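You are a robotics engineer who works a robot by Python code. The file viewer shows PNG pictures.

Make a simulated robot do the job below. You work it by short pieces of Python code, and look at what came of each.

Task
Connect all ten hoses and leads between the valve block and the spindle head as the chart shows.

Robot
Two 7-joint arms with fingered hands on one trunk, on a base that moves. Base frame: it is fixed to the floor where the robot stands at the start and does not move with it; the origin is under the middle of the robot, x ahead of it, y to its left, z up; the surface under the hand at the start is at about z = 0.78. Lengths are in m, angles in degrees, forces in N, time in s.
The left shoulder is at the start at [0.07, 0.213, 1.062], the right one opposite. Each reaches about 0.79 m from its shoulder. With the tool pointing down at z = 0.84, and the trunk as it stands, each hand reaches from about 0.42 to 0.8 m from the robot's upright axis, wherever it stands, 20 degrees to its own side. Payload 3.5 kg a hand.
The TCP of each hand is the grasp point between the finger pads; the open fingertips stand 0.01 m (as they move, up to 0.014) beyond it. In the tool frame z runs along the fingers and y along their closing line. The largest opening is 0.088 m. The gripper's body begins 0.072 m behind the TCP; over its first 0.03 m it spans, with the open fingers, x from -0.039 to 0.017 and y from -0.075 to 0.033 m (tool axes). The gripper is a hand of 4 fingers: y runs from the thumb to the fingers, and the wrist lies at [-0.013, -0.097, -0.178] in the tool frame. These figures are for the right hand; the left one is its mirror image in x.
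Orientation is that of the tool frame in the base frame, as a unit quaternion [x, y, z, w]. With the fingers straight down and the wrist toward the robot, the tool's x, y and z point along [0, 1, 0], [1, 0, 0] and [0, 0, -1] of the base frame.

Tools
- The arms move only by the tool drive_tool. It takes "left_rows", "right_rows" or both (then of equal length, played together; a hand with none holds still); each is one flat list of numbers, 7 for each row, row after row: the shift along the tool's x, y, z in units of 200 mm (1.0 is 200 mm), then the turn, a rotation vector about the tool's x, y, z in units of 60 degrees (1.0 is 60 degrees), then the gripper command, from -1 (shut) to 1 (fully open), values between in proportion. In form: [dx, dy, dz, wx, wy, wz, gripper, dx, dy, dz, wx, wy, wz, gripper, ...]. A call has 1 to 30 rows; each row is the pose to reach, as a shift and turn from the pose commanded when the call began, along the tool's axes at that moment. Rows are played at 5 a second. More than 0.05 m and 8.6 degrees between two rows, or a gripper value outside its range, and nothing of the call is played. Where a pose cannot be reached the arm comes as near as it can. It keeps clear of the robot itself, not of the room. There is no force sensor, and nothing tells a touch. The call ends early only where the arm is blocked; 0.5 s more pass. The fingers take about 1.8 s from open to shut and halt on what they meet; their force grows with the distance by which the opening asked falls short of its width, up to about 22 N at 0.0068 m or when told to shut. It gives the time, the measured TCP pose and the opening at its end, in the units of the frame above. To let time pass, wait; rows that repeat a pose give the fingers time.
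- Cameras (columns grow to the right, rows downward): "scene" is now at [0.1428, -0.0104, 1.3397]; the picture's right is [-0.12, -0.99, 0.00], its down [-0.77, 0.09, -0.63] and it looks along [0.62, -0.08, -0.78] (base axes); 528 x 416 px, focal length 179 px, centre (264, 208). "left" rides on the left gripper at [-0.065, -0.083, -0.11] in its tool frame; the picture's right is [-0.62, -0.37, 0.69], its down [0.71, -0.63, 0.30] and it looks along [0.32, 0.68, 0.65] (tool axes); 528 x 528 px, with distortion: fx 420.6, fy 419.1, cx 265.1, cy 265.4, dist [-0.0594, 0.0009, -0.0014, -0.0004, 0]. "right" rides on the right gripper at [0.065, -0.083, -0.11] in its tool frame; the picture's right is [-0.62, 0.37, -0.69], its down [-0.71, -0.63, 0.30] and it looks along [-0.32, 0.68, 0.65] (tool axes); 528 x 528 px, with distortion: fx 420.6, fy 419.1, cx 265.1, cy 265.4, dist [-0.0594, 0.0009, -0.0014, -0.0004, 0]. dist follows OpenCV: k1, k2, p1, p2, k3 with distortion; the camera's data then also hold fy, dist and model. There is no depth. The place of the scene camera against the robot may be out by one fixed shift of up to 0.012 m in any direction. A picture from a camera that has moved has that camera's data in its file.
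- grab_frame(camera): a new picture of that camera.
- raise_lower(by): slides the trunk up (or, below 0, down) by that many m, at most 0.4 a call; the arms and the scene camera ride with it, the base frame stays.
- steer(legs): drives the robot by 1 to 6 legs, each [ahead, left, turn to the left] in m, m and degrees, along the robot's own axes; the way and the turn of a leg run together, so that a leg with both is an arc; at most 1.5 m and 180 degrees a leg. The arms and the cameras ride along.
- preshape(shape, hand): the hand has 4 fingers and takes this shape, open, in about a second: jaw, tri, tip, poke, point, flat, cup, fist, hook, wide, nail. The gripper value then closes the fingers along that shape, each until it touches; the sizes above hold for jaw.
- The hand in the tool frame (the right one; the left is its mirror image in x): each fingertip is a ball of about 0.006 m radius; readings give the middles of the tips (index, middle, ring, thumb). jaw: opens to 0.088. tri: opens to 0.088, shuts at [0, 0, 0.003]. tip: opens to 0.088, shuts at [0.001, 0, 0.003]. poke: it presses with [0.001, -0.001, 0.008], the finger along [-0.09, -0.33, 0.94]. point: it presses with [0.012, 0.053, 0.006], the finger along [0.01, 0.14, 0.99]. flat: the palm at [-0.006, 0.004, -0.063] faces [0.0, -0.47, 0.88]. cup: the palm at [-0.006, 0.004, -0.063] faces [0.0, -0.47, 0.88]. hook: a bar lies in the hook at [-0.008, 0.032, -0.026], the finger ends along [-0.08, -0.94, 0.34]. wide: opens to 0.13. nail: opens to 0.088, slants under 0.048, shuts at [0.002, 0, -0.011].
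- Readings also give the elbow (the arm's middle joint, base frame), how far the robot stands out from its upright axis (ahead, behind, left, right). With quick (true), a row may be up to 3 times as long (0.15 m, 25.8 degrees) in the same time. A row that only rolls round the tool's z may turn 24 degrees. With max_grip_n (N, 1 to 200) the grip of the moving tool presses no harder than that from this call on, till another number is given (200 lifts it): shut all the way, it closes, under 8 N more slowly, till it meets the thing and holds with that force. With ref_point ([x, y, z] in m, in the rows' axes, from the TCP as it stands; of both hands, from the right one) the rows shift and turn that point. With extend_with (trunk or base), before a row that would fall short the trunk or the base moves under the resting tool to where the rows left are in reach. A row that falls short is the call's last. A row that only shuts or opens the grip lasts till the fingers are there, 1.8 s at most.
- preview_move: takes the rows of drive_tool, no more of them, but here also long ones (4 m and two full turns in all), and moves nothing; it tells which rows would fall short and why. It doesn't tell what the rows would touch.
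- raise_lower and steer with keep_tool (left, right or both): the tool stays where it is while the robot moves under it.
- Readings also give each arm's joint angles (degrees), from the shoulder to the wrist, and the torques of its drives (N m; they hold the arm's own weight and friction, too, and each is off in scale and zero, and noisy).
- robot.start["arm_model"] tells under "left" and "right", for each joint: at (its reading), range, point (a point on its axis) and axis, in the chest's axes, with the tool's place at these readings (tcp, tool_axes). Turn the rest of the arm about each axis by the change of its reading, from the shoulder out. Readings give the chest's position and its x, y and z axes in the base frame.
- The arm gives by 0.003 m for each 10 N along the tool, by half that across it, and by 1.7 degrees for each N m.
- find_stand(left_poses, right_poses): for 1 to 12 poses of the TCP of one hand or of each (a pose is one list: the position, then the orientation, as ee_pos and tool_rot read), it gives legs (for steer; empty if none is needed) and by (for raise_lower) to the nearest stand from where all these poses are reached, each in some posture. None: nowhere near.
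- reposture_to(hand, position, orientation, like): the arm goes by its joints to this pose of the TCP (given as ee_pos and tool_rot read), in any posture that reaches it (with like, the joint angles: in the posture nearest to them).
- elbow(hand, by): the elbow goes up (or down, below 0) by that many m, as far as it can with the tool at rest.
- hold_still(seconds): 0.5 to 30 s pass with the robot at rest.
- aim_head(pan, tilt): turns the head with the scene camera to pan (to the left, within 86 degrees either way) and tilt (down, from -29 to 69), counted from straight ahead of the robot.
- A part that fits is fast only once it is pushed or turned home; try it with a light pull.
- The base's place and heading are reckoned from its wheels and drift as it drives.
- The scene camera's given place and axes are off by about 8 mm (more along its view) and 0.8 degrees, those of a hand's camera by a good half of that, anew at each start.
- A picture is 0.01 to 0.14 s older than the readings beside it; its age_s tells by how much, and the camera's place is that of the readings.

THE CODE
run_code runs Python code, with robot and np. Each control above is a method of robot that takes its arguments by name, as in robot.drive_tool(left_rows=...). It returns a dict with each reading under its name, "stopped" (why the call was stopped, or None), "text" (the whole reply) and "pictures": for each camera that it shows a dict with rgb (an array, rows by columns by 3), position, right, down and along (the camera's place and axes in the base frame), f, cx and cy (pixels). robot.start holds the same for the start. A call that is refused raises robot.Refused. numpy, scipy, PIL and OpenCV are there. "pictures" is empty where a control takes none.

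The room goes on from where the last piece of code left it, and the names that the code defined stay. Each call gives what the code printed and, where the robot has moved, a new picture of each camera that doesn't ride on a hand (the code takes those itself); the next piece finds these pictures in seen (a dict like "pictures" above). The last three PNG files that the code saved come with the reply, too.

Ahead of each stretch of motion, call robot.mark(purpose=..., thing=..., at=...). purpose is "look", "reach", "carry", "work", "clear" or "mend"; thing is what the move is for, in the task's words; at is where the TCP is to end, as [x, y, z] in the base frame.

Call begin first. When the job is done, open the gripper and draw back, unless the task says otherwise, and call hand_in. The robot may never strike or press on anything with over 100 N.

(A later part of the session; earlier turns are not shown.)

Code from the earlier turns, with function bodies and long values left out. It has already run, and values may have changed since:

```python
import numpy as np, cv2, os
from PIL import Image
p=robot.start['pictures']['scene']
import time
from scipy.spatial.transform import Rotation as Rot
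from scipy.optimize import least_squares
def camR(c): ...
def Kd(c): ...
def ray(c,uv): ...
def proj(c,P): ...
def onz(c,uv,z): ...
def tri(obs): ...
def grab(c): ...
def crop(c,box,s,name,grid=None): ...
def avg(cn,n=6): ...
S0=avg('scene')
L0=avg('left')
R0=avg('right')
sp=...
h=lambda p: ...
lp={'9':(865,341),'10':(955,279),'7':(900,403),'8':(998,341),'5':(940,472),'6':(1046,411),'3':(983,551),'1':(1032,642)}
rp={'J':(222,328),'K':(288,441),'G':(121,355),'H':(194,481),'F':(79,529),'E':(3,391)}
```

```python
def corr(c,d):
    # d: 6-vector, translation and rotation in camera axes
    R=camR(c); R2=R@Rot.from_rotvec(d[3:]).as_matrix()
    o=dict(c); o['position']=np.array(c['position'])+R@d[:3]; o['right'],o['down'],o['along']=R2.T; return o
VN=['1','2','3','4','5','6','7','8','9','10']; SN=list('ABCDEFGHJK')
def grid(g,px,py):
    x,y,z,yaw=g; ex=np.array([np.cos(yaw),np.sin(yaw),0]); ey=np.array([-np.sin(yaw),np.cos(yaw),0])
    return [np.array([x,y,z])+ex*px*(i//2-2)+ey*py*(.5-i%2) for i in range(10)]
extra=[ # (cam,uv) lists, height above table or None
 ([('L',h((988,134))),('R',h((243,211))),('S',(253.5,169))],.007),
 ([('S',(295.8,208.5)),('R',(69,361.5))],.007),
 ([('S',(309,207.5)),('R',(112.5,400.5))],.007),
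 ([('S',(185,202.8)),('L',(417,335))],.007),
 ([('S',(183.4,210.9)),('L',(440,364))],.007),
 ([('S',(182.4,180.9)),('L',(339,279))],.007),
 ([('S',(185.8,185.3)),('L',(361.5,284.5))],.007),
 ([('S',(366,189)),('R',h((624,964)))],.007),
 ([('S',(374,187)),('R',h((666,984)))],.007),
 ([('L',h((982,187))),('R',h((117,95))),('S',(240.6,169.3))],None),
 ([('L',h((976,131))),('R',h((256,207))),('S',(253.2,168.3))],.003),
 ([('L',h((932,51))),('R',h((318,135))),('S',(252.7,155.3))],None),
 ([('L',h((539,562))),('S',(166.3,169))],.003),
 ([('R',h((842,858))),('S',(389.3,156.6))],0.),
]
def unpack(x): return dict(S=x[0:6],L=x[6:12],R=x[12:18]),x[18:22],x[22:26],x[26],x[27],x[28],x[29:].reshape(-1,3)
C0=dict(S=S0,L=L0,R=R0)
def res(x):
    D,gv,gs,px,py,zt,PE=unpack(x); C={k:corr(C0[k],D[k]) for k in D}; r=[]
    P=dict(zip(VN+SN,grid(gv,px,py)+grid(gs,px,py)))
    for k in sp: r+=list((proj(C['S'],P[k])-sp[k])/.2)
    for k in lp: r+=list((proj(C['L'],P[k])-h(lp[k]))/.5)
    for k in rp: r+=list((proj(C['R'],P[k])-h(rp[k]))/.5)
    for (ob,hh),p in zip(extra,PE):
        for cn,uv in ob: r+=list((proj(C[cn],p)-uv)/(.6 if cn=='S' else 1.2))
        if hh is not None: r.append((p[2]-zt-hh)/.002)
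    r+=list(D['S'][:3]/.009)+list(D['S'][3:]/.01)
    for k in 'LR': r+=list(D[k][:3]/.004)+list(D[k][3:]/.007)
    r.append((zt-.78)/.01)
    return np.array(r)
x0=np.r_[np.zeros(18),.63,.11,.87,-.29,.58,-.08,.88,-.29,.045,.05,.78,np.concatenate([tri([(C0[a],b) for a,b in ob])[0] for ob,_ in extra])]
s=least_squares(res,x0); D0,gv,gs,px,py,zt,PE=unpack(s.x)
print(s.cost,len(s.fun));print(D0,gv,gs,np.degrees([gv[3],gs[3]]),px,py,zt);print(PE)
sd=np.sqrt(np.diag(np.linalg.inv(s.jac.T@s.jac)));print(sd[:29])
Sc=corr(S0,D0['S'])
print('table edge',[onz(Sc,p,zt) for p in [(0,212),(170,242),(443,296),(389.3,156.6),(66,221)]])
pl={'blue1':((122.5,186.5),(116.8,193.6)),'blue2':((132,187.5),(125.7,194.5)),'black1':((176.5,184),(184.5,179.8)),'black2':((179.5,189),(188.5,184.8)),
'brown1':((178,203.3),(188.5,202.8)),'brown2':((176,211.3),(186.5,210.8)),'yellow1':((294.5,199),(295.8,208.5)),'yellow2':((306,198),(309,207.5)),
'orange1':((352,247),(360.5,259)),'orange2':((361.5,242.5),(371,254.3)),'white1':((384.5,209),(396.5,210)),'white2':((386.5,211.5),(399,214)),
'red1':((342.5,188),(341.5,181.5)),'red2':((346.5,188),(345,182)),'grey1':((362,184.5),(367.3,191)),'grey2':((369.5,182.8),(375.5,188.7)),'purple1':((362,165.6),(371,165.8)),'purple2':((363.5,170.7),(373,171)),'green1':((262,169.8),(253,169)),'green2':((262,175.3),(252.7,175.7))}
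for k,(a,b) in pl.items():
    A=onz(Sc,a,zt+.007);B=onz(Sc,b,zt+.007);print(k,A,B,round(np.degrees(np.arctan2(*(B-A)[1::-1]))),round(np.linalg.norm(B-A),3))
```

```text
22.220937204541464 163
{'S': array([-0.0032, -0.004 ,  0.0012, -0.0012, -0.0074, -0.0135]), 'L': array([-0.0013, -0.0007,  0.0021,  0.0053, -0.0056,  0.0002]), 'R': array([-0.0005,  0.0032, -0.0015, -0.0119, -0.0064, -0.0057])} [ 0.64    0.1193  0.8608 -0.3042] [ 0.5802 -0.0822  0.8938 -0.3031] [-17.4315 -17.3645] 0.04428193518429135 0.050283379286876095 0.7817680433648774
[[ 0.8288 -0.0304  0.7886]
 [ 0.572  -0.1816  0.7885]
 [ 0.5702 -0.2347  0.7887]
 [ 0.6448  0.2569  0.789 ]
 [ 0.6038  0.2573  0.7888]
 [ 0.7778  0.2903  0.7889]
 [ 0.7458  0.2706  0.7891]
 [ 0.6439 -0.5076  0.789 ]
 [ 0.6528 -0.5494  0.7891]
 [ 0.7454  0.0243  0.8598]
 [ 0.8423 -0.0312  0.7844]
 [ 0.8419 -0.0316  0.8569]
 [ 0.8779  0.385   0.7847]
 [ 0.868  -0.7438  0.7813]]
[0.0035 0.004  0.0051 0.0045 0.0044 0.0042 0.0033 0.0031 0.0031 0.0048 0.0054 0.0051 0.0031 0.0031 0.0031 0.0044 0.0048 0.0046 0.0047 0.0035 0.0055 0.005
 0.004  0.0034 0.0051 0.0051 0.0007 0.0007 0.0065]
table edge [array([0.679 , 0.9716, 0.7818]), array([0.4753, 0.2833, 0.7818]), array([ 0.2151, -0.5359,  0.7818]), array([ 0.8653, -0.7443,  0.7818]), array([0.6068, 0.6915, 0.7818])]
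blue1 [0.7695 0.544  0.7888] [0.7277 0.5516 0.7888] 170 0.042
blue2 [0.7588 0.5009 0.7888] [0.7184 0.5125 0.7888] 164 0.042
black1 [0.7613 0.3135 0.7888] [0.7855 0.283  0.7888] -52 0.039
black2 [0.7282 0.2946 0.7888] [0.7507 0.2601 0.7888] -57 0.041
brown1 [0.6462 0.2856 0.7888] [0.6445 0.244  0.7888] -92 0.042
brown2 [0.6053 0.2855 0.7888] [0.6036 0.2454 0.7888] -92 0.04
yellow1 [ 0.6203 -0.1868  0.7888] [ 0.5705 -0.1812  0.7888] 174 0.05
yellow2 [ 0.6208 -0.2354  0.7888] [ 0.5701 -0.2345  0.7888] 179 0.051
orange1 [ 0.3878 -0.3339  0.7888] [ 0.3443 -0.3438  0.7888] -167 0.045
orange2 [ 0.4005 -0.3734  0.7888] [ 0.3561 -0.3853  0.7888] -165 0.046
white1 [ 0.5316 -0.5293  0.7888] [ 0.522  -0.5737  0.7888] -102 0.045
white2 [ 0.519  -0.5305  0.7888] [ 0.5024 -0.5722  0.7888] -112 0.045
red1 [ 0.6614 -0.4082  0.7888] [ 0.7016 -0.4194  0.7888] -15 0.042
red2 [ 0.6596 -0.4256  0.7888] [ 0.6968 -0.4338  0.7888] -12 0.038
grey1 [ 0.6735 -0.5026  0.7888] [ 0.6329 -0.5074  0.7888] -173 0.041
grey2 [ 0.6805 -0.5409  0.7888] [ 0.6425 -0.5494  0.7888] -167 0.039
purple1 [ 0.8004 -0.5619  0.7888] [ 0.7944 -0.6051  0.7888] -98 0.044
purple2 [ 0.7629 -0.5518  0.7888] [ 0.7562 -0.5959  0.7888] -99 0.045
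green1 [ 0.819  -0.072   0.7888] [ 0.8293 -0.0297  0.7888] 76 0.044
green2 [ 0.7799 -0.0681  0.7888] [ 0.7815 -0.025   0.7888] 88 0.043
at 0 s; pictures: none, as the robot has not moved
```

```python
YAW=np.radians(-17.4); EX=np.array([np.cos(YAW),np.sin(YAW),0]); EY=np.array([-np.sin(YAW),np.cos(YAW),0]); EZ=np.array([0,0,1.])
def T2B(X,Y,z): return EX*X+EY*Y+EZ*z
def B2T(p): p=np.asarray(p); return np.array([p@EX,p@EY,p[2]])
def ortho(c,z,Xr=(.33,1.07),Yr=(-.48,.86),ppm=1100,name=None,step=.1):
    Xs=np.arange(Xr[1],Xr[0],-1/ppm);Ys=np.arange(Yr[1],Yr[0],-1/ppm)
    P=Xs[:,None,None]*EX+Ys[None,:,None]*EY+EZ*z
    Q=(P-c['position'])@camR(c);K,d=Kd(c)
    n=Q[...,:2]/np.maximum(Q[...,2:],1e-3);r2=(n**2).sum(-1,keepdims=True)
    x,y=n[...,0],n[...,1];r=r2[...,0];k=1+d[0]*r+d[1]*r*r
    u=K[0,0]*(x*k+2*d[2]*x*y+d[3]*(r+2*x*x))+K[0,2];v=K[1,1]*(y*k+d[2]*(r+2*y*y)+2*d[3]*x*y)+K[1,2]
    u[r>4]=-10
    A=cv2.remap(c['rgb'],u.astype(np.float32),v.astype(np.float32),cv2.INTER_CUBIC)
    for X in np.arange(np.ceil(Xr[0]/step)*step,Xr[1],step):
        j=int((Xr[1]-X)*ppm);cv2.line(A,(0,j),(10,j),(255,255,0));cv2.putText(A,'%.2f'%X,(12,j+4),0,.4,(255,255,0))
    for Y in np.arange(np.ceil(Yr[0]/step)*step,Yr[1],step):
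        j=int((Yr[1]-Y)*ppm);cv2.line(A,(j,0),(j,10),(255,255,0));cv2.putText(A,'%.2f'%Y,(j-15,22),0,.4,(255,255,0))
    if name: Image.fromarray(A).save(name)
    return A
ortho(Sc,zt+.005,name='a.png')
robot.mark(purpose='reach',thing='hose and lead plugs',at=list(robot.start['right_ee_pos']))
r=robot.preshape(shape='tip',hand='right'); print(r['text'])
R1=grab('right');crop(R1,(0,0,528,528),2,'b.png')
S1=grab('scene');crop(S1,(280,50,400,180),8,'c.png')
```

```text
time_s: 0.9
left_ee_pos: [0.5173, 0.2198, 1.1226]
left_tool_rot: [0.707, 0.707, -0.001, -0.001]
left_opening: 0.0877
left_shape: jaw
left_fingertips: [[-0.0049, 0.0494, 0.0018], [0.0088, 0.0499, 0.0027], [0.0223, 0.0501, 0.0003], [0.0001, -0.0494, 0.0009]]
left_joint angles: [166.0, 25.5, 33.6, 96.5, 49.5, -30.5, -25.5]
left_joint torques: [8.35, -2.95, 3.15, -5.38, -0.32, 0.37, -0.01]
left_elbow: [0.1577, 0.3255, 1.3204]
right_ee_pos: [0.535, -0.1725, 1.061]
right_tool_rot: [0.707, 0.707, -0.001, -0.002]
right_opening: 0.0879
right_shape: tip
right_fingertips: [[-0.0001, 0.049, 0.0017], [-0.0078, -0.0024, -0.0353], [-0.0208, -0.0062, -0.0427], [-0.0002, -0.0504, 0.0012]]
right_joint angles: [167.3, 3.7, 10.5, 104.1, 11.6, -26.4, -1.1]
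right_joint torques: [8.98, -0.59, 0.59, -6.02, 0.09, 0.48, -0.19]
right_elbow: [0.1644, -0.2244, 1.3434]
trunk travel left (down, up): [-0.625, 0.215]
robot x, y, heading: [-0.0015, -0.0006, 0.1]
stands out: [0.591, 0.265, 0.401, 0.278]
chest position: [0.0036, -0.0004, 1.0611]
chest axes: [[1.0, 0.0, -0.0026], [0.0, 1.0, -0.0004], [0.0026, 0.0004, 1.0]]
head pan, tilt: [-7.0, 51.1]
at 1 s; pictures: scene, a.png, b.png, c.png
```

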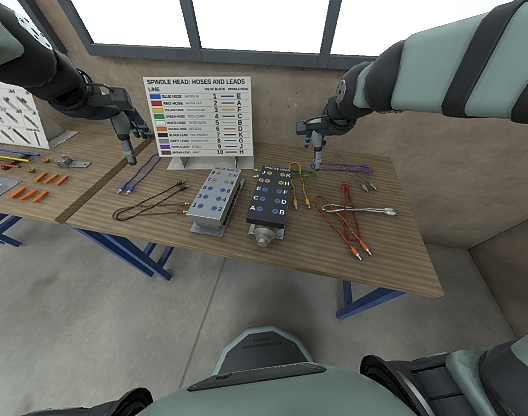

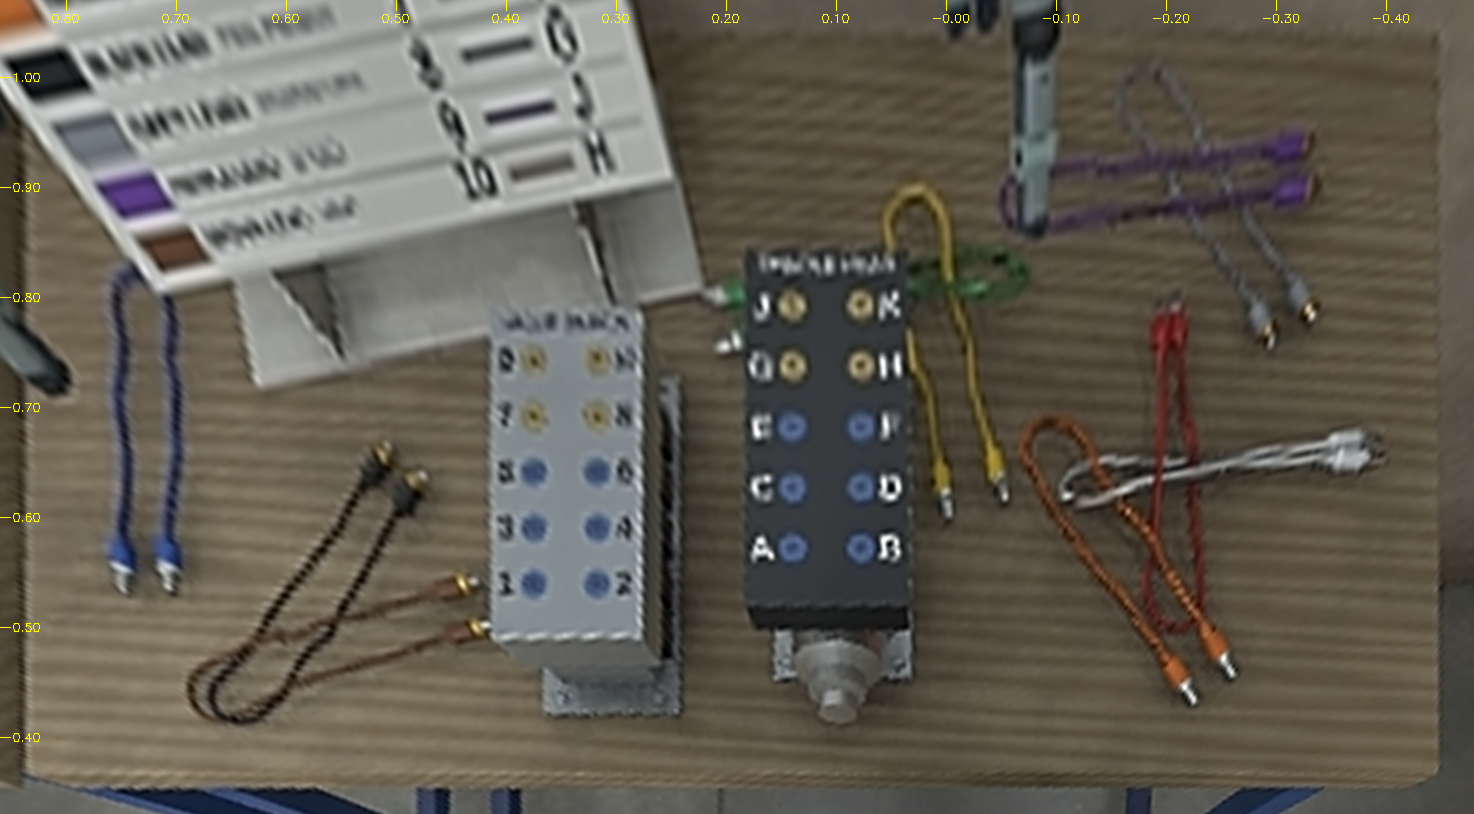

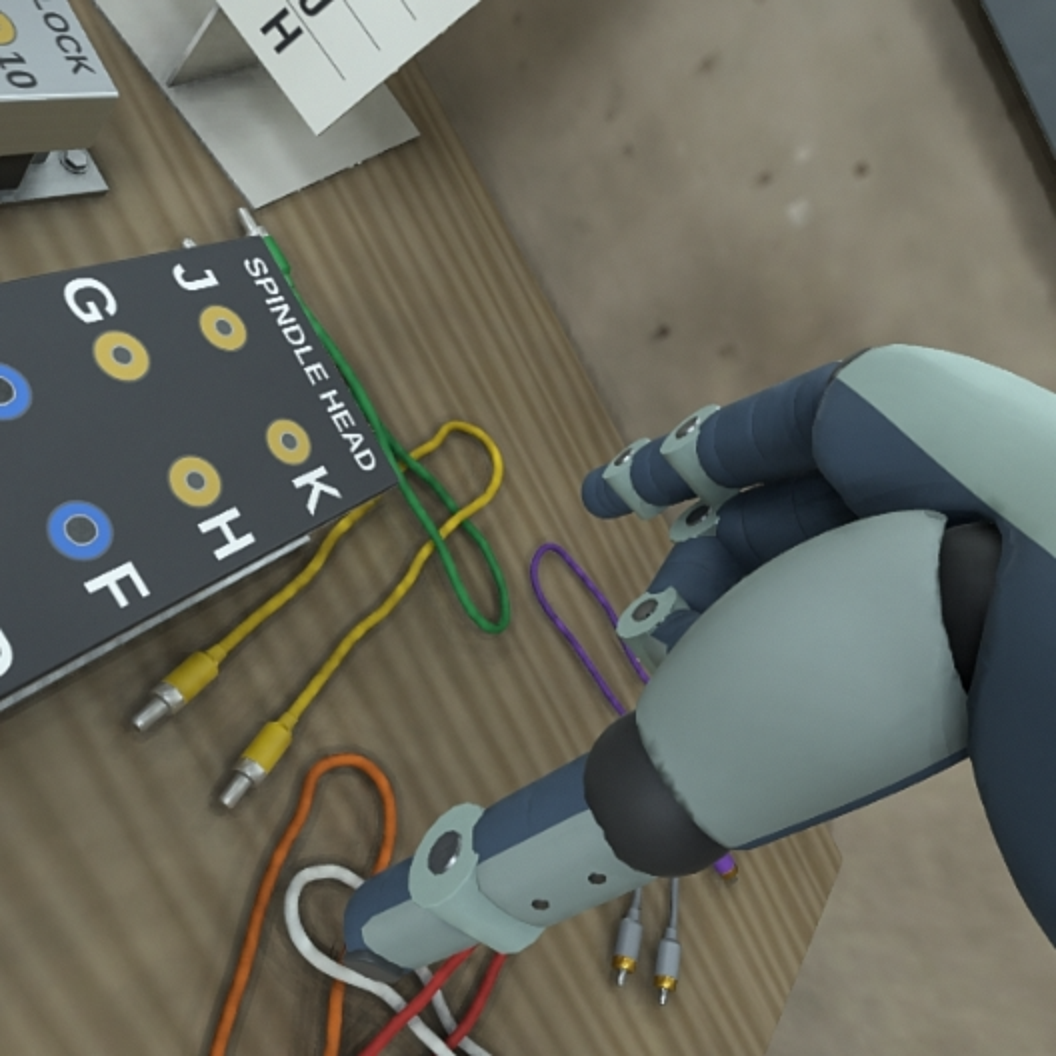

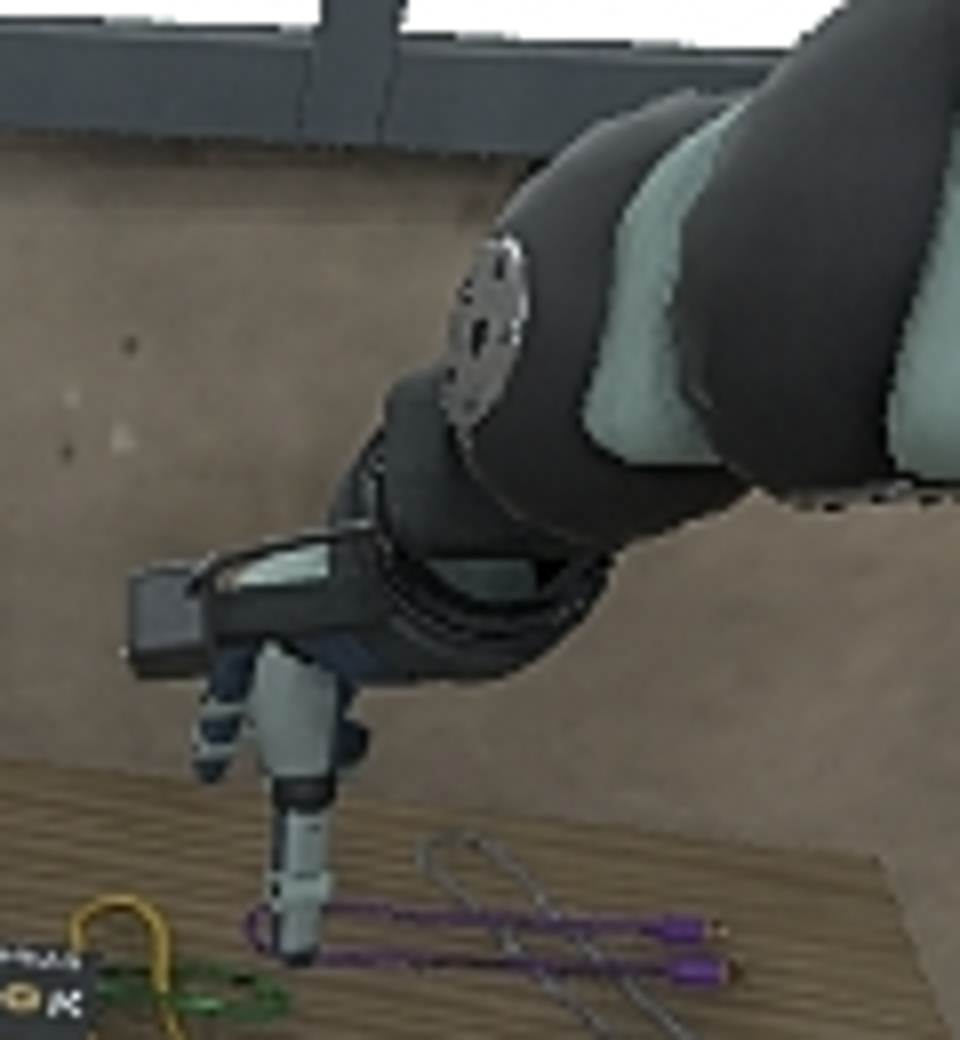

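```python
AM=robot.start['arm_model']
ST=dict(r)
def rod(a,t):
    K=np.array([[0,-a[2],a[1]],[a[2],0,-a[0]],[-a[1],a[0],0]]);return np.eye(3)+np.sin(t)*K+(1-np.cos(t))*K@K
_M={}
for hd in AM:
    m=AM[hd];ax=np.array(m['axis']);ax/=np.linalg.norm(ax,axis=1)[:,None]
    U,_,Vt=np.linalg.svd(np.array(m['tool_axes']).T)
    _M[hd]=(np.radians(m['at']),np.radians(m['range']),np.array(m['point']),ax,np.array(m['tcp']),U@Vt)
def fk(hd,q):
    at,rg,pt,ax,tcp,TA=_M[hd];R=np.eye(3);t=np.zeros(3);P=[];A=[]
    for i in range(7):
        P.append(R@pt[i]+t);A.append(R@ax[i])
        Ri=rod(ax[i],q[i]-at[i]);t=t+R@(pt[i]-Ri@pt[i]);R=R@Ri
    return R@tcp+t,R@TA,np.array(P),np.array(A)
def logR(R): return cv2.Rodrigues(R)[0].ravel()
def ik(hd,p,R,q0,it=60,marg=3,center=0.0):
    rg=_M[hd][1];lo=rg[:,0]+np.radians(marg);hi=rg[:,1]-np.radians(marg);q=np.clip(np.array(q0,float),lo,hi)
    for k in range(it):
        pp,RR,P,A=fk(hd,q);e=np.r_[p-pp,.2*logR(R@RR.T)]
        if np.linalg.norm(e)<2e-4 and (center==0 or k>25):break
        J=np.r_[np.cross(A,pp-P).T,.2*A.T];w=np.ones(7)
        for _ in range(3):
            Jw=J*w;Ji=Jw.T@np.linalg.inv(Jw@Jw.T+2e-4*np.eye(6));dq=Ji@e
            if center and k<25:
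                s_=(q-(lo+hi)/2)/((hi-lo)/2);dq=dq+w*((np.eye(7)-Ji@Jw)@(-center*s_**5))
            bad=((q>=hi-1e-9)&(dq>0))|((q<=lo+1e-9)&(dq<0))
            if not bad.any():break
            w[bad]=0
        n=np.abs(dq).max()
        if n>.4:dq*=.4/n
        q=np.clip(q+dq,lo,hi)
    pp,RR,P,A=fk(hd,q);return q,np.linalg.norm(np.r_[p-pp,.2*logR(R@RR.T)])
def hdir(deg): return EX*np.cos(np.radians(deg))+EY*np.sin(np.radians(deg))   # yaw in the table frame
SG={'right':1,'left':-1}
def mkR(hd,xi,z):  # xi: index-finger side
    x=xi*SG[hd];return np.array([x,np.cross(z,x),z]).T
def Rpick(hd,u,th=45):
    u=hdir(u);t=np.radians(th);return mkR(hd,-u*np.sin(t)-EZ*np.cos(t),u*np.cos(t)-EZ*np.sin(t))
def Rins(hd,w,th=45):
    w=hdir(w);t=np.radians(th);return mkR(hd,w*np.cos(t)+EZ*np.sin(t),w*np.sin(t)-EZ*np.cos(t))
def chest(X,Y,head,z):  # table-frame stand
    return T2B(X,Y,z),Rot.from_euler('z',YAW+np.radians(head)).as_matrix()
def margin(hd,q):
    rg=_M[hd][1];return np.degrees(np.minimum(q-rg[:,0],rg[:,1]-q)).min()
def seeds(hd): return [np.radians(s) for s in ([90,30,0,90,0,0,0],[140,60,60,80,0,-30,0],[40,40,0,80,0,0,0],[90,80,60,80,0,0,0],[160,20,20,90,0,-60,0])]
def best(hd,p,R,ch):
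    c,Rc=ch;out=[]
    for s_ in seeds(hd):
        q,e=ik(hd,Rc.T@(p-c),Rc.T@R,s_,center=.5)
        if e<1e-3: out.append((margin(hd,q),q))
    return max(out,key=lambda a:a[0]) if out else (None,None)
t0=time.time()
for zc in (1.06,1.2,1.27):
  ch=chest(0.03,0,0,zc)
  for (X,Y) in [(.6,-.35),(.6,-.1),(.6,.15),(.45,-.2),(.75,-.2)]:
    row=[]
    for u in range(-210,120,30):
        m,q=best('right',T2B(X,Y,.79),Rpick('right',u),ch);row.append('  -' if m is None else '%3d'%m)
    print(zc,X,Y,' '.join(row))
print(list(range(-210,120,30)),time.time()-t0)
print(robot.preview_move(right_rows=[0,0,.5,0,0,0,0]))
```

```text
1.06 0.6 -0.35   -   -   9  16  32  36  42  32  26   -   -
1.06 0.6 -0.1   -   -   -   -   3  20  35  41  32  26   -
1.06 0.6 0.15   -   -   -   -   -   -  11  19  17  10   -
1.06 0.45 -0.2  10   -   -   3   4   5   -  11  16  25  29
1.06 0.75 -0.2   -   -   -   -  13  34  40  38   -   -   -
1.2 0.6 -0.35   -   -   -  13  33  55  41  26   -   -   -
1.2 0.6 -0.1   -   -   -   -  17  33  34  31  27   -   -
1.2 0.6 0.15   -   -   -   -   -   -   5  12  13   -   -
1.2 0.45 -0.2  13   -   -   3   3  26  12  14  15  31  35
1.2 0.75 -0.2   -   -   -   -   -  22  32   -   -   -   -
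1.27 0.6 -0.35   -   -   -  14  43  51  40  23   -   -   -
1.27 0.6 -0.1   -   -   -   -  14  28  30  29  23   -   -
1.27 0.6 0.15   -   -   -   -   -   -   -   5   -   -   -
1.27 0.45 -0.2   -   -   -   -  16  33  16  18  23  31  27
1.27 0.75 -0.2   -   -   -   -   -   -   -   -   -   -   -
[-210, -180, -150, -120, -90, -60, -30, 0, 30, 60, 90] 16.06594157218933
{'stopped': None, 'text': 'every row is in reach\nright fingertips at the last pose, as now bent (base frame): [[0.582, -0.173, 0.96], [0.53, -0.181, 0.997], [0.527, -0.194, 1.004], [0.483, -0.173, 0.961]]', 'every row is in reach': '', 'right fingertips at the last pose, as now bent (base frame)': [[0.582, -0.173, 0.96], [0.53, -0.181, 0.997], [0.527, -0.194, 1.004], [0.483, -0.173, 0.961]], 'pictures': {}}
at 1 s; pictures: scene
```

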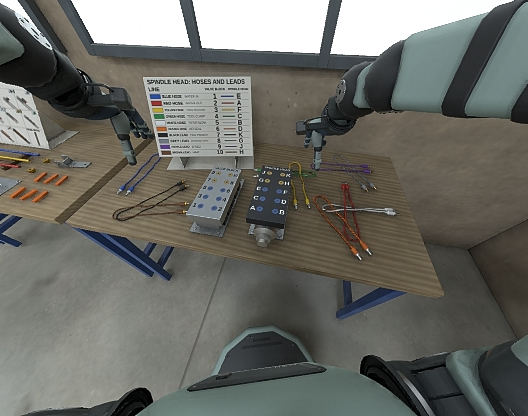

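```python
PT={k:B2T(p) for k,p in zip(VN+SN,grid(gv,.045,.05)+grid(gs,.045,.05))}
print({k:tuple(v.round(3)) for k,v in PT.items() if k in('1','2','9','10','A','B','J','K')})
print('legs',[B2T(onz(Sc,p,0)) for p in [(166,280),(342,319),(157,262),(347,306)]])
print('base front',[B2T(onz(Sc,(272,327),z)) for z in (.1,.2,.3)])
for st in [(.12,.0,0,1.08),(.16,.05,0,1.08),(.14,.2,0,1.1),(.14,.35,0,1.1),(.12,0,15,1.08),(.15,.15,-15,1.08)]:
    ch=chest(*st);print(st)
    f=lambda m:'  -' if m is None else '%3d'%m
    print(' purple',[f(best('right',T2B(X,Y,.79),Rpick('right',-81),ch)[0]) for X,Y in[(.893,-.305),(.93,-.305)]])
    for k in ('J','9','A','5'):
        print(' ',k,' '.join(f(best('right',T2B(*PT[k])+[0,0,.025],Rins('right',w),ch)[0]) for w in range(-30,151,30)))
crop(S1,(0,200,528,416),3,'a.png',20)
```

```text
{'1': (np.float64(0.485), np.float64(0.33), np.float64(0.861)), '2': (np.float64(0.485), np.float64(0.28), np.float64(0.861)), '9': (np.float64(0.665), np.float64(0.33), np.float64(0.861)), '10': (np.float64(0.665), np.float64(0.28), np.float64(0.861)), 'A': (np.float64(0.488), np.float64(0.12), np.float64(0.894)), 'B': (np.float64(0.488), np.float64(0.07), np.float64(0.894)), 'J': (np.float64(0.668), np.float64(0.12), np.float64(0.894)), 'K': (np.float64(0.668), np.float64(0.07), np.float64(0.894))}
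legs [array([0.3989, 0.8077, 0.    ]), array([ 0.3992, -0.4277,  0.    ]), array([0.5082, 0.9471, 0.    ]), array([ 0.4827, -0.4658,  0.    ])]
base front [array([0.2593, 0.0084, 0.1   ]), array([0.2499, 0.0107, 0.2   ]), array([0.2405, 0.0129, 0.3   ])]
(0.12, 0.0, 0, 1.08)
 purple ['  -', '  -']
  J   -   -   -  18  38  37  18
  9   -   -   -   -   -   -   -
  A   -   -   -   -  11  21  41
  5   -   -   -   -   3   5   -
(0.16, 0.05, 0, 1.08)
 purple [' 26', '  -']
  J   -   -   -  22  32  49  36
  9   -   -   -   -  11  11   -
  A   -   -   -   -   -   8  27
  5   -   -   -   -  10  18   9
(0.14, 0.2, 0, 1.1)
 purple ['  -', '  -']
  J   -   -  16  20  30  52  48
  9   -   -   7  17  37  37  21
  A   -   -   -   -   -   8  27
  5   -   -   -  17  27  39  35
(0.14, 0.35, 0, 1.1)
 purple ['  -', '  -']
  J   5  17  15  20  38  60  29
  9   -   -   7  26  32  52  43
  A   4   -   -   -   -  22  38
  5   -   -   -   7  12  29  51
(0.12, 0, 15, 1.08)
 purple [' 38', '  -']
  J   -   -   3  24  32  48  49
  9   -   -   -   5  19  22   -
  A   -   -   -   -   -   8  27
  5   -   -   -   8  18  27  19
(0.15, 0.15, -15, 1.08)
 purple ['  -', '  -']
  J   -   -   3  33  43  39  17
  9   -   -   -   -  10   6   -
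  A   -   -   -   -   -  17  38
  5   -   -   -   5  14  17   3
at 1 s; pictures: a.png
```

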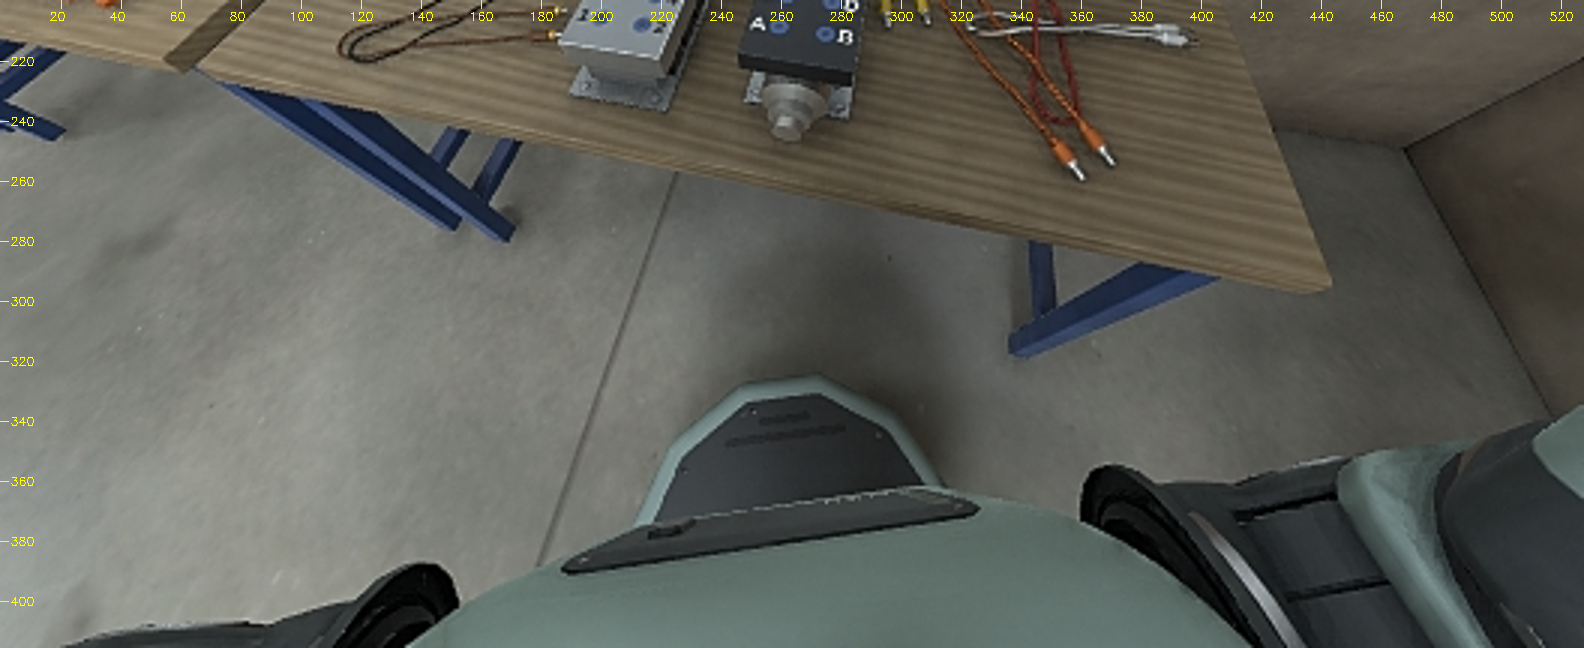

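```python
f=lambda m:'  -' if m is None else '%3d'%m
def seeds(hd): return [np.radians(s) for s in ([90,30,0,90,0,0,0],[140,60,60,80,0,-30,0],[40,20,-30,80,0,0,0])]
print('w:',list(range(0,121,30)))
for st in [(.0,.2,0,1.1),(.0,.35,0,1.1),(-.05,.35,0,1.1),(.05,.3,-20,1.1),(.0,.4,-20,1.1),(.05,.3,0,1.2),(.05,.3,0,1.0),(0,.1,0,1.05),(0.05,.1,15,1.05)]:
    ch=chest(*st);print(st,' | '.join(k+' '+' '.join(f(best('right',T2B(*PT[k])+[0,0,.025],Rins('right',w),ch)[0]) for w in range(0,121,30)) for k in ('J','9','A','2')))
ch=chest(0,.35,0,1.1)
for w in (0,30,60,90):
    m,q=best('right',T2B(*PT['E'])+[0,0,.025],Rins('right',w),ch)
    if m is not None: print(w,np.degrees(q).round(),B2T(ch[0]+ch[1]@fk('right',q)[2][3]))
```

```text
w: [0, 30, 60, 90, 120]
(0.0, 0.2, 0, 1.1) J   -  25  49  51  20 | 9   -   3  17  22   - | A   -  12  11  21  42 | 2   -   -  16  30  45
(0.0, 0.35, 0, 1.1) J  20  44  56  61   - | 9   7  18  40  44  18 | A  15   6  12  30  51 | 2   -   7  13  22  43
(-0.05, 0.35, 0, 1.1) J  17  41  59  33   - | 9   -  19  35  35   - | A  17  18  23  40  57 | 2   -  14  23  34  55
(0.05, 0.3, -20, 1.1) J   -  26  39  36   - | 9   -   -  12  14   - | A   -  14  15  30  52 | 2   -   -  24  29  38
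(0.0, 0.4, -20, 1.1) J  13  32  38   -   - | 9   -   8  19  11   - | A  13  25  31  51  51 | 2   -  10  28  40  41
(0.05, 0.3, 0, 1.2) J  13  37  47  65  35 | 9   6  22  35  40  31 | A   3   6   9  23  42 | 2   -   4  18  23  40
(0.05, 0.3, 0, 1.0) J  14  30  40  50  51 | 9   -   8  35  46  39 | A   8   -   -  13  34 | 2   -   7   3   9  26
(0, 0.1, 0, 1.05) J   -  10  34  40  21 | 9   -   -   -   -   - | A   -   3  19  23  40 | 2   -   -   3  28  31
(0.05, 0.1, 15, 1.05) J   -  19  33  40  55 | 9   -   6  18  34  33 | A   -   7   -   -  15 | 2   -   -   4  20  28
0 [127.  -3.  26. 104.  65.  10. 110.] [0.3159 0.1667 1.2588]
30 [125.  33.  39. 116.  53.  41.  61.] [ 0.2904 -0.0078  1.2315]
60 [136.  13. -14. 112. -29.  25.  27.] [0.2858 0.0643 1.2869]
90 [113.  60.  49.  93.  12. -16. -30.] [ 0.2263 -0.1089  1.1476]
at 1 s; pictures: none, as the robot has not moved
```

```python
from scipy.spatial.transform import Slerp
from scipy.interpolate import CubicSpline, PchipInterpolator
def upd(r):
    global ST
    ST=dict(r); 
    if r.get('stopped'): print('STOPPED:',r['stopped'])
    return r
def meas(hd,r=None):
    r=r or ST; return np.array(r[hd+'_ee_pos'],float),Rot.from_quat(r[hd+'_tool_rot']).as_matrix()
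def chestnow(r=None):
    r=r or ST;U,_,Vt=np.linalg.svd(np.array(r['chest axes']).T);return np.array(r['chest position']),U@Vt
def qnow(hd): return np.radians(ST[hd+'_joint angles'])
CMD={hd:meas(hd) for hd in('left','right')}; GR={'left':1.,'right':1.}
def gval(op): return float(np.clip(op/.044-1,-1,1))
def path(p0,R0,wps,v=.22,om=38,n=None,ease=True,nmin=2):
    # smooth path through waypoints [(p,R)], as poses 0.2 s apart
    Ps=np.array([p0]+[w[0] for w in wps]);Rs=Rot.from_matrix([R0]+[w[1] for w in wps])
    dl=np.linalg.norm(np.diff(Ps,axis=0),axis=1)/v;da=np.degrees((Rs[:-1].inv()*Rs[1:]).magnitude())/om
    t=np.r_[0,np.cumsum(np.maximum(np.maximum(dl,da),1e-3))]
    sp_=PchipInterpolator(t,Ps) if len(t)>2 else (lambda s:Ps[0]+np.outer(s/t[-1],Ps[1]-Ps[0]));sl=Slerp(t,Rs)
    N=n or max(nmin,int(np.ceil(t[-1]*5))+(2 if ease else 0))
    while True:
        if ease and N>3:
            w=np.minimum(1,np.minimum(np.arange(N)+.6,np.arange(N)[::-1]+.6)/min(2.2,N/2.5))
        else: w=np.ones(N)
        s=np.minimum(np.cumsum(w)/w.sum()*t[-1],t[-1]);PP=sp_(s);RR=sl(s)
        Pa=np.r_[[p0],PP];Ra=Rot.concatenate([Rs[:1],RR])
        if np.linalg.norm(np.diff(Pa,axis=0),axis=1).max()<.049 and np.degrees((Ra[:-1].inv()*Ra[1:]).magnitude()).max()<8.3:break
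        N+=1
    return list(zip(PP,RR.as_matrix()))
def rowsof(hd,poses,gs):
    p0,R0=CMD[hd];out=[]
    for (p,R),g in zip(poses,gs):
        out+=list(R0.T@(p-p0)/.2)+list(np.degrees(Rot.from_matrix(R0.T@R).as_rotvec())/60)+[float(g)]
    return [float(x) for x in out]
def play(tr,gs=None,**kw):
    # tr: {hand:[poses]}, gs: {hand:[gripper values]}
    gs=gs or {};N=max(len(v) for v in tr.values());T={};G={}
    for hd,v in tr.items():
        T[hd]=list(v)+[v[-1]]*(N-len(v));g=list(gs.get(hd,[GR[hd]]));G[hd]=g+[g[-1]]*(N-len(g))
    i=0
    while i<N:
        j=min(N,i+30)
        for hd in T:
            for k in range(i,j):
                if np.degrees(Rot.from_matrix(CMD[hd][1].T@T[hd][k][1]).magnitude())>170: j=min(j,k);break
        r=upd(robot.drive_tool(**{hd+'_rows':rowsof(hd,T[hd][i:j],G[hd][i:j]) for hd in T},**kw))
        for hd in T:
            CMD[hd]=T[hd][j-1];GR[hd]=G[hd][j-1]
        short=[hd for hd in T if np.linalg.norm(meas(hd)[0]-CMD[hd][0])>.012]
        if r['stopped'] or short:
            print(r['text'][:600],short)
            for hd in T: CMD[hd]=meas(hd)
            return r
        i=j
    return r
def stat(*hds):
    for hd in hds or('left','right'):
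        p,R=meas(hd);print(hd,'T',B2T(p),'err mm',(B2T(p-CMD[hd][0])*1e3).round(1),'deg',round(np.degrees(Rot.from_matrix(R.T@CMD[hd][1]).magnitude()),2),'open',ST[hd+'_opening'],'q',ST[hd+'_joint angles'],'elb',B2T(ST[hd+'_elbow']).round(2))
def standnow():
    x,y,hh=ST['robot x, y, heading'];p=B2T([x,y,0]);return p[0],p[1],hh-np.degrees(YAW),ST['chest position'][2]
def goto(X,Y,head,**kw):
    x,y,hh=ST['robot x, y, heading'];d=T2B(X,Y,0)-[x,y,0];phi=np.radians(head+np.degrees(YAW)-hh)
    v=Rot.from_euler('z',-(np.radians(hh)+phi/2)).apply(d)/np.sinc(phi/2/np.pi)
    old={hd:(meas(hd),CMD[hd]) for hd in CMD}
    r=upd(robot.steer(legs=[[float(v[0]),float(v[1]),float(np.degrees(phi))]],**kw))
    for hd in CMD: CMD[hd]=meas(hd)
    return r
for st in [(.16,-.05,15,1.06),(.16,-.05,5,1.06),(.16,0,15,1.06),(.16,0,20,1.06),(.16,-.05,15,1.0),(.15,-.02,17.5,1.06),(.17,-.02,17.5,1.06),(.17,-.06,17.5,1.06)]:
    ch=chest(*st)
    print(st,' purple',[f(best('right',T2B(X,Y,.79),Rpick('right',-81),ch)[0]) for X,Y in[(.893,-.315),(.93,-.315)]],'J',' '.join(f(best('right',T2B(*PT['J'])+[0,0,.025],Rins('right',w),ch)[0]) for w in range(45,121,15)))
q=lambda R:list(Rot.from_matrix(R).as_quat())
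print(robot.find_stand(right_poses=[list(T2B(.93,-.315,.79))+q(Rpick('right',-81)),list(T2B(*PT['J'])+[0,0,.025])+q(Rins('right',90))])['text'])
```

```text
(0.16, -0.05, 15, 1.06)  purple [' 39', ' 37'] J   4  16  31  31  35  43
(0.16, -0.05, 5, 1.06)  purple [' 28', ' 16'] J   -  10  25  35  39  38
(0.16, 0, 15, 1.06)  purple [' 44', ' 43'] J   9  20  22  23  29  37
(0.16, 0, 20, 1.06)  purple [' 44', ' 47'] J  12  20  17  19  24  33
(0.16, -0.05, 15, 1.0)  purple [' 38', ' 37'] J   7  19  29  31  35  43
(0.15, -0.02, 17.5, 1.06)  purple [' 43', ' 42'] J   9  20  25  26  31  39
(0.17, -0.02, 17.5, 1.06)  purple [' 41', ' 45'] J   8  19  21  22  26  35
(0.17, -0.06, 17.5, 1.06)  purple [' 38', ' 41'] J   3  15  28  28  32  39
legs: [[0.225, -0.075, 0.0]]
by: 0.0
at 1 s; pictures: scene
```

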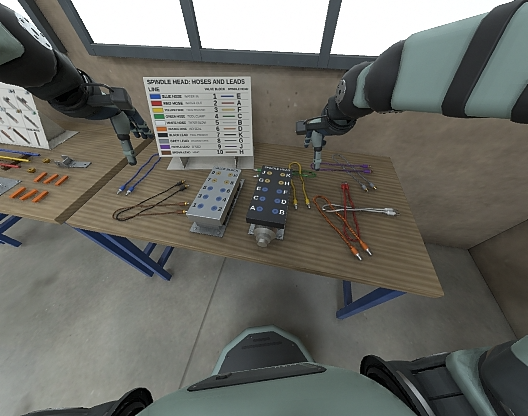

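```python
def PQ(p,R): return [float(x) for x in list(p)+list(Rot.from_matrix(R).as_quat())]
for nm,ps in [('far',[PQ(T2B(.93,-.315,.79),Rpick('right',-81))]),('near',[PQ(T2B(.893,-.315,.79),Rpick('right',-81))]),('J',[PQ(T2B(*PT['J'])+[0,0,.025],Rins('right',90))]),('J60',[PQ(T2B(*PT['J'])+[0,0,.025],Rins('right',60))]),('9',[PQ(T2B(*PT['9'])+[0,0,.025],Rins('right',90))])]:
    print(nm,robot.find_stand(right_poses=ps)['text'].replace('\n',' '))
print(robot.preview_move(right_rows=rowsof('right',[(T2B(.93,-.315,.79)-np.array([.165,-.055,0]),Rpick('right',-81))],[0]))['text'])
print(robot.preview_move(right_rows=rowsof('right',[(T2B(.893,-.315,.79)-np.array([.165,-.055,0]),Rpick('right',-81))],[0]))['text'])
m,qq=best('right',T2B(.93,-.315,.79),Rpick('right',-81),chest(.174,-.003,17.5,1.06));print(np.degrees(qq))
```

```text
far legs: [[0.225, -0.075, 0.0]] by: 0.0
near legs: [[0.225, 0.0, 0.0]] by: 0.0
J legs: [] by: 0.0
J60 legs: [] by: 0.0
9 legs: [[0.15, 0.0, 0.0]] by: 0.0
every row is in reach
right fingertips at the last pose, as now bent (base frame): [[0.676, -0.533, 0.79], [0.627, -0.505, 0.822], [0.624, -0.509, 0.836], [0.578, -0.518, 0.791]]
every row is in reach
right fingertips at the last pose, as now bent (base frame): [[0.641, -0.522, 0.79], [0.592, -0.494, 0.822], [0.589, -0.498, 0.836], [0.543, -0.507, 0.79]]
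[104.4511  25.7747  15.4294  57.8806  37.5338  12.858  -51.696 ]
at 1 s; pictures: scene
```

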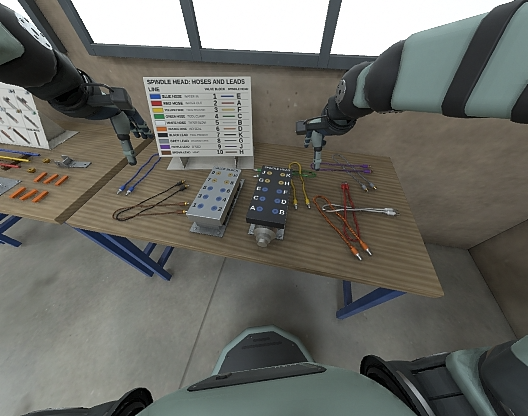

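```python
CAMT={}
for hd,c,r_ in(('left',L0,robot.start),('right',R0,robot.start)):
    p,R=meas(hd,r_);CAMT[hd]=(R.T@(c['position']-p),R.T@camR(c))
print(CAMT)
def observer(hd,cpos,target,pix,ch=None,q0=None,rolls=range(0,360,15),verbose=False):
    ch=ch or chestnow();t,Rc=CAMT[hd]
    vt=Rc@np.array([(pix[0]-265)/420,(pix[1]-265)/420,1.]);vt/=np.linalg.norm(vt)
    vw=(target-cpos)/np.linalg.norm(target-cpos)
    Ra=Rot.align_vectors([vw],[vt])[0].as_matrix();out=[]
    for a in rolls:
        R=rod(vw,np.radians(a))@Ra;p=cpos-R@t
        qq,e=ik(hd,ch[1].T@(p-ch[0]),ch[1].T@R,qnow(hd) if q0 is None else q0,center=.3)
        if e<1e-3:
            dr=np.degrees(Rot.from_matrix(CMD[hd][1].T@R).magnitude())
            out.append((margin(hd,qq)-.25*dr,p,R,qq,dr))
            if verbose:print(a,round(margin(hd,qq)),round(dr),B2T(p).round(3),np.degrees(qq).round())
    return max(out,key=lambda a:a[0])[1:3]
robot.mark(purpose='reach',thing='purple lead',at=[float(v) for v in T2B(.93,-.315,.86)])
r=goto(.174,-.003,17.5);print(r['text']);print(standnow())
pJ=T2B(*PT['J'])
po,Ro=observer('left',T2B(.46,.29,1.06),pJ,(390,250),verbose=True)
print(B2T(po),Ro)
S2=grab('scene');L2=grab('left');R2=grab('right')
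Image.fromarray(np.hstack([L2['rgb'],R2['rgb']])).save('a.png')
```

```text
{'left': (array([-0.0651, -0.082 , -0.1095]), array([[-0.6209,  0.7142,  0.3231],
       [-0.3695, -0.6302,  0.6828],
       [ 0.6912,  0.3046,  0.6553]])), 'right': (array([ 0.0656, -0.0846, -0.1083]), array([[-0.6195, -0.7145, -0.325 ],
       [ 0.3659, -0.6291,  0.6858],
       [-0.6944,  0.306 ,  0.6513]]))}
time_s: 3.0
left_ee_pos: [0.6841, 0.167, 1.1209]
left_tool_rot: [0.707, 0.707, -0.001, -0.002]
left_opening: 0.0877
left_shape: jaw
left_fingertips: [[-0.0049, 0.0494, 0.0018], [0.0088, 0.0499, 0.0027], [0.0223, 0.0501, 0.0003], [0.0001, -0.0494, 0.0009]]
left_joint angles: [165.9, 25.5, 33.5, 96.4, 49.5, -30.5, -25.5]
left_joint torques: [8.89, -2.16, 3.56, -5.07, -0.25, 0.38, 0.07]
left_elbow: [0.3245, 0.2707, 1.3205]
right_ee_pos: [0.7015, -0.2268, 1.0585]
right_tool_rot: [0.707, 0.707, -0.002, -0.001]
right_opening: 0.0879
right_shape: tip
right_fingertips: [[-0.0001, 0.049, 0.0017], [-0.0081, -0.0026, -0.0386], [-0.0207, -0.0053, -0.0462], [-0.0002, -0.0504, 0.0012]]
right_joint angles: [167.2, 3.7, 10.5, 104.0, 11.6, -26.4, -1.2]
right_joint torques: [9.73, -0.41, 0.65, -5.7, 0.07, 0.56, -0.13]
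right_elbow: [0.3264, -0.2793, 1.3457]
trunk travel left (down, up): [-0.625, 0.215]
robot x, y, heading: [0.1623, -0.0523, 0.1]
stands out: [0.593, 0.265, 0.4, 0.279]
chest position: [0.1698, -0.0538, 1.0617]
chest axes: [[1.0, 0.0007, -0.0039], [-0.0007, 1.0, -0.0001], [0.0039, 0.0001, 1.0]]
head pan, tilt: [-7.0, 51.1]
(np.float64(0.17051303875318508), np.float64(-0.001372448598238419), np.float64(17.5), 1.0617)
0 4 80 [0.529 0.224 0.943] [117.  81.  55. 140.  18.   6.  11.]
15 8 69 [0.537 0.234 0.942] [118.  80.  56. 136.  17.   0.  -4.]
30 13 61 [0.547 0.243 0.945] [119.  78.  56. 131.  17.  -5. -18.]
45 17 55 [0.556 0.25  0.95 ] [120.  75.  57. 127.  18.  -9. -31.]
60 20 52 [0.566 0.254 0.958] [121.  72.  59. 124.  19. -13. -43.]
75 23 53 [0.575 0.255 0.968] [123.  69.  60. 121.  20. -16. -55.]
90 25 58 [0.582 0.254 0.978] [125.  66.  62. 119.  22. -18. -67.]
105 26 66 [0.588 0.25  0.989] [126.  64.  63. 118.  25. -19. -79.]
120 25 76 [0.591 0.243 1.   ] [128.  61.  65. 119.  27. -19. -90.]
135 24 87 [0.592 0.235 1.01 ] [ 130.   59.   67.  120.   29.  -18. -101.]
150 22 99 [0.59  0.224 1.018] [ 132.   57.   69.  122.   32.  -17. -112.]
165 19 111 [0.586 0.214 1.024] [ 133.   56.   70.  125.   34.  -14. -123.]
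180 15 124 [0.579 0.203 1.027] [ 134.   55.   72.  129.   37.  -11. -134.]
195 10 137 [0.571 0.192 1.027] [ 134.   54.   75.  134.   39.   -7. -144.]
210 6 151 [0.562 0.184 1.025] [ 133.   54.   77.  138.   41.   -3. -155.]
[0.5824 0.2541 0.9783] [[ 0.7884  0.6139  0.0405]
 [ 0.5586 -0.6867 -0.4652]
 [-0.2578  0.3894 -0.8843]]
at 3 s; pictures: scene, a.png
```

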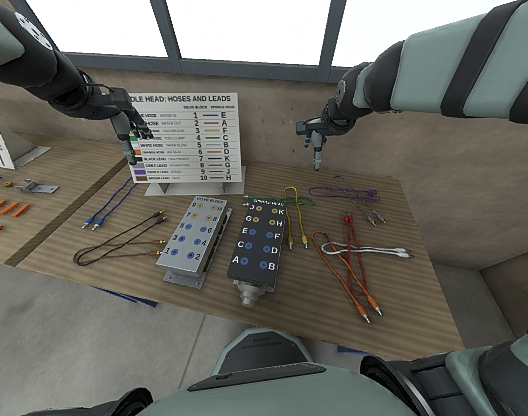

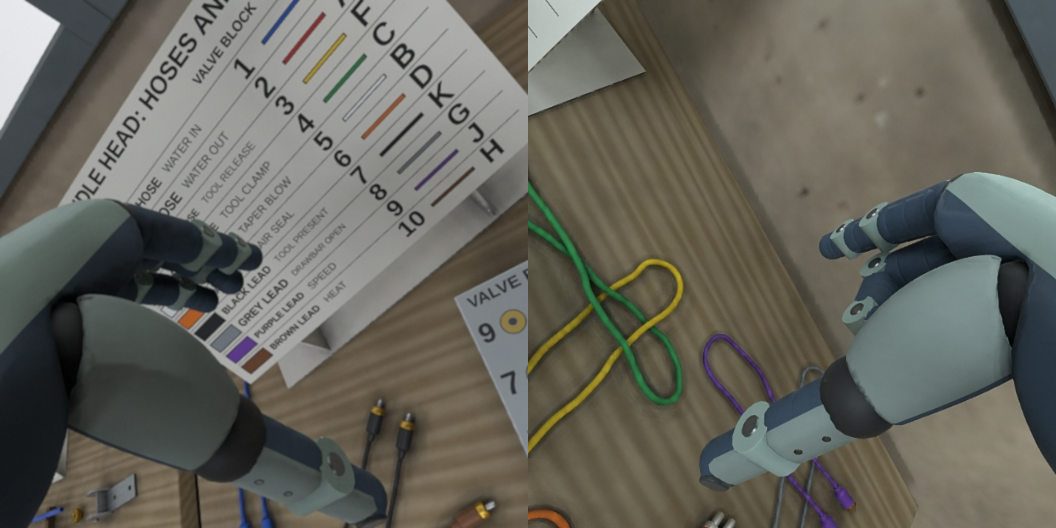

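```python
for hd,c in(('left',L2),('right',R2)):
    p,R=meas(hd);print(R.T@(c['position']-p),(R.T@camR(c)).ravel())
Sc2=corr(S2,D0['S'])
print([B2T(onz(corr(R2,D0['R']),p,.789)) for p in[(315,497),(289,523)]])
crop(S2,(300,175,400,235),8,'a.png',10)
robot.mark(purpose='reach',thing='purple lead',at=[float(v) for v in T2B(.925,-.31,.85)])
r=upd(robot.preshape(shape='tip',hand='left'))
pg=T2B(.925,-.31,.85);Rg=Rpick('right',-81,46)
pr=path(*CMD['right'],[(T2B(.86,-.24,.96),Slerp([0,1],Rot.from_matrix([CMD['right'][1],Rg]))(.65).as_matrix()),(pg,Rg)])
pl_=path(*CMD['left'],[(po,Ro)],n=len(pr))
N=len(pr);print(N)
pv=robot.preview_move(right_rows=rowsof('right',pr,[0]*N),left_rows=rowsof('left',pl_,[0]*N));print(pv['text'])
if 'every row' in pv['text']:
    r=play({'right':pr,'left':pl_},{'right':list(np.linspace(1,gval(.034),N)),'left':list(np.linspace(1,gval(.034),N))})
    stat();print(r['right_fingertips'],r['left_fingertips'])
    L3=grab('left');R3=grab('right');S3=grab('scene');ST3=dict(ST)
    Image.fromarray(np.hstack([L3['rgb'],R3['rgb']])).resize((1584,792),Image.BICUBIC).save('b.png')
```

```text
[-0.0663 -0.0823 -0.1103] [-0.6226  0.7127  0.3234 -0.3668 -0.6308  0.6838  0.6913  0.3071  0.6541]
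[ 0.0659 -0.083  -0.109 ] [-0.6213 -0.7143 -0.3221  0.3699 -0.6298  0.683  -0.6908  0.3052  0.6555]
[array([ 0.931 , -0.3069,  0.789 ]), array([ 0.8799, -0.294 ,  0.789 ])]
12
every row is in reach
left fingertips at the last pose, as now bent (base frame): [[0.659, 0.033, 0.997], [0.632, 0.09, 1.009], [0.641, 0.103, 1.011], [0.599, 0.101, 0.959]]
right fingertips at the last pose, as now bent (base frame): [[0.836, -0.579, 0.851], [0.788, -0.549, 0.886], [0.784, -0.553, 0.9], [0.738, -0.564, 0.851]]
left T [0.5812 0.2508 0.9797] err mm [-1.2 -3.3  1.4] deg 0.45 open 0.0329 q [137.2, 62.8, 44.6, 120.7, 13.3, -17.1, -64.0] elb [0.21 0.5  1.16]
right T [ 0.9248 -0.3087  0.8527] err mm [-0.2  1.3  2.7] deg 0.35 open 0.0336 q [116.4, 9.0, -18.3, 71.7, 19.2, 0.7, -26.1] elb [ 0.58 -0.16  1.17]
[[0.0001, 0.0243, 0.0032], [-0.0066, -0.0029, -0.0391], [-0.0207, -0.0053, -0.0462], [0.0004, -0.0245, 0.0025]] [[0.0004, 0.0235, 0.0041], [0.0066, -0.0031, -0.0385], [0.0217, -0.0065, -0.0459], [-0.0002, -0.0236, 0.0028]]
at 7 s; pictures: scene, a.png, b.png
```

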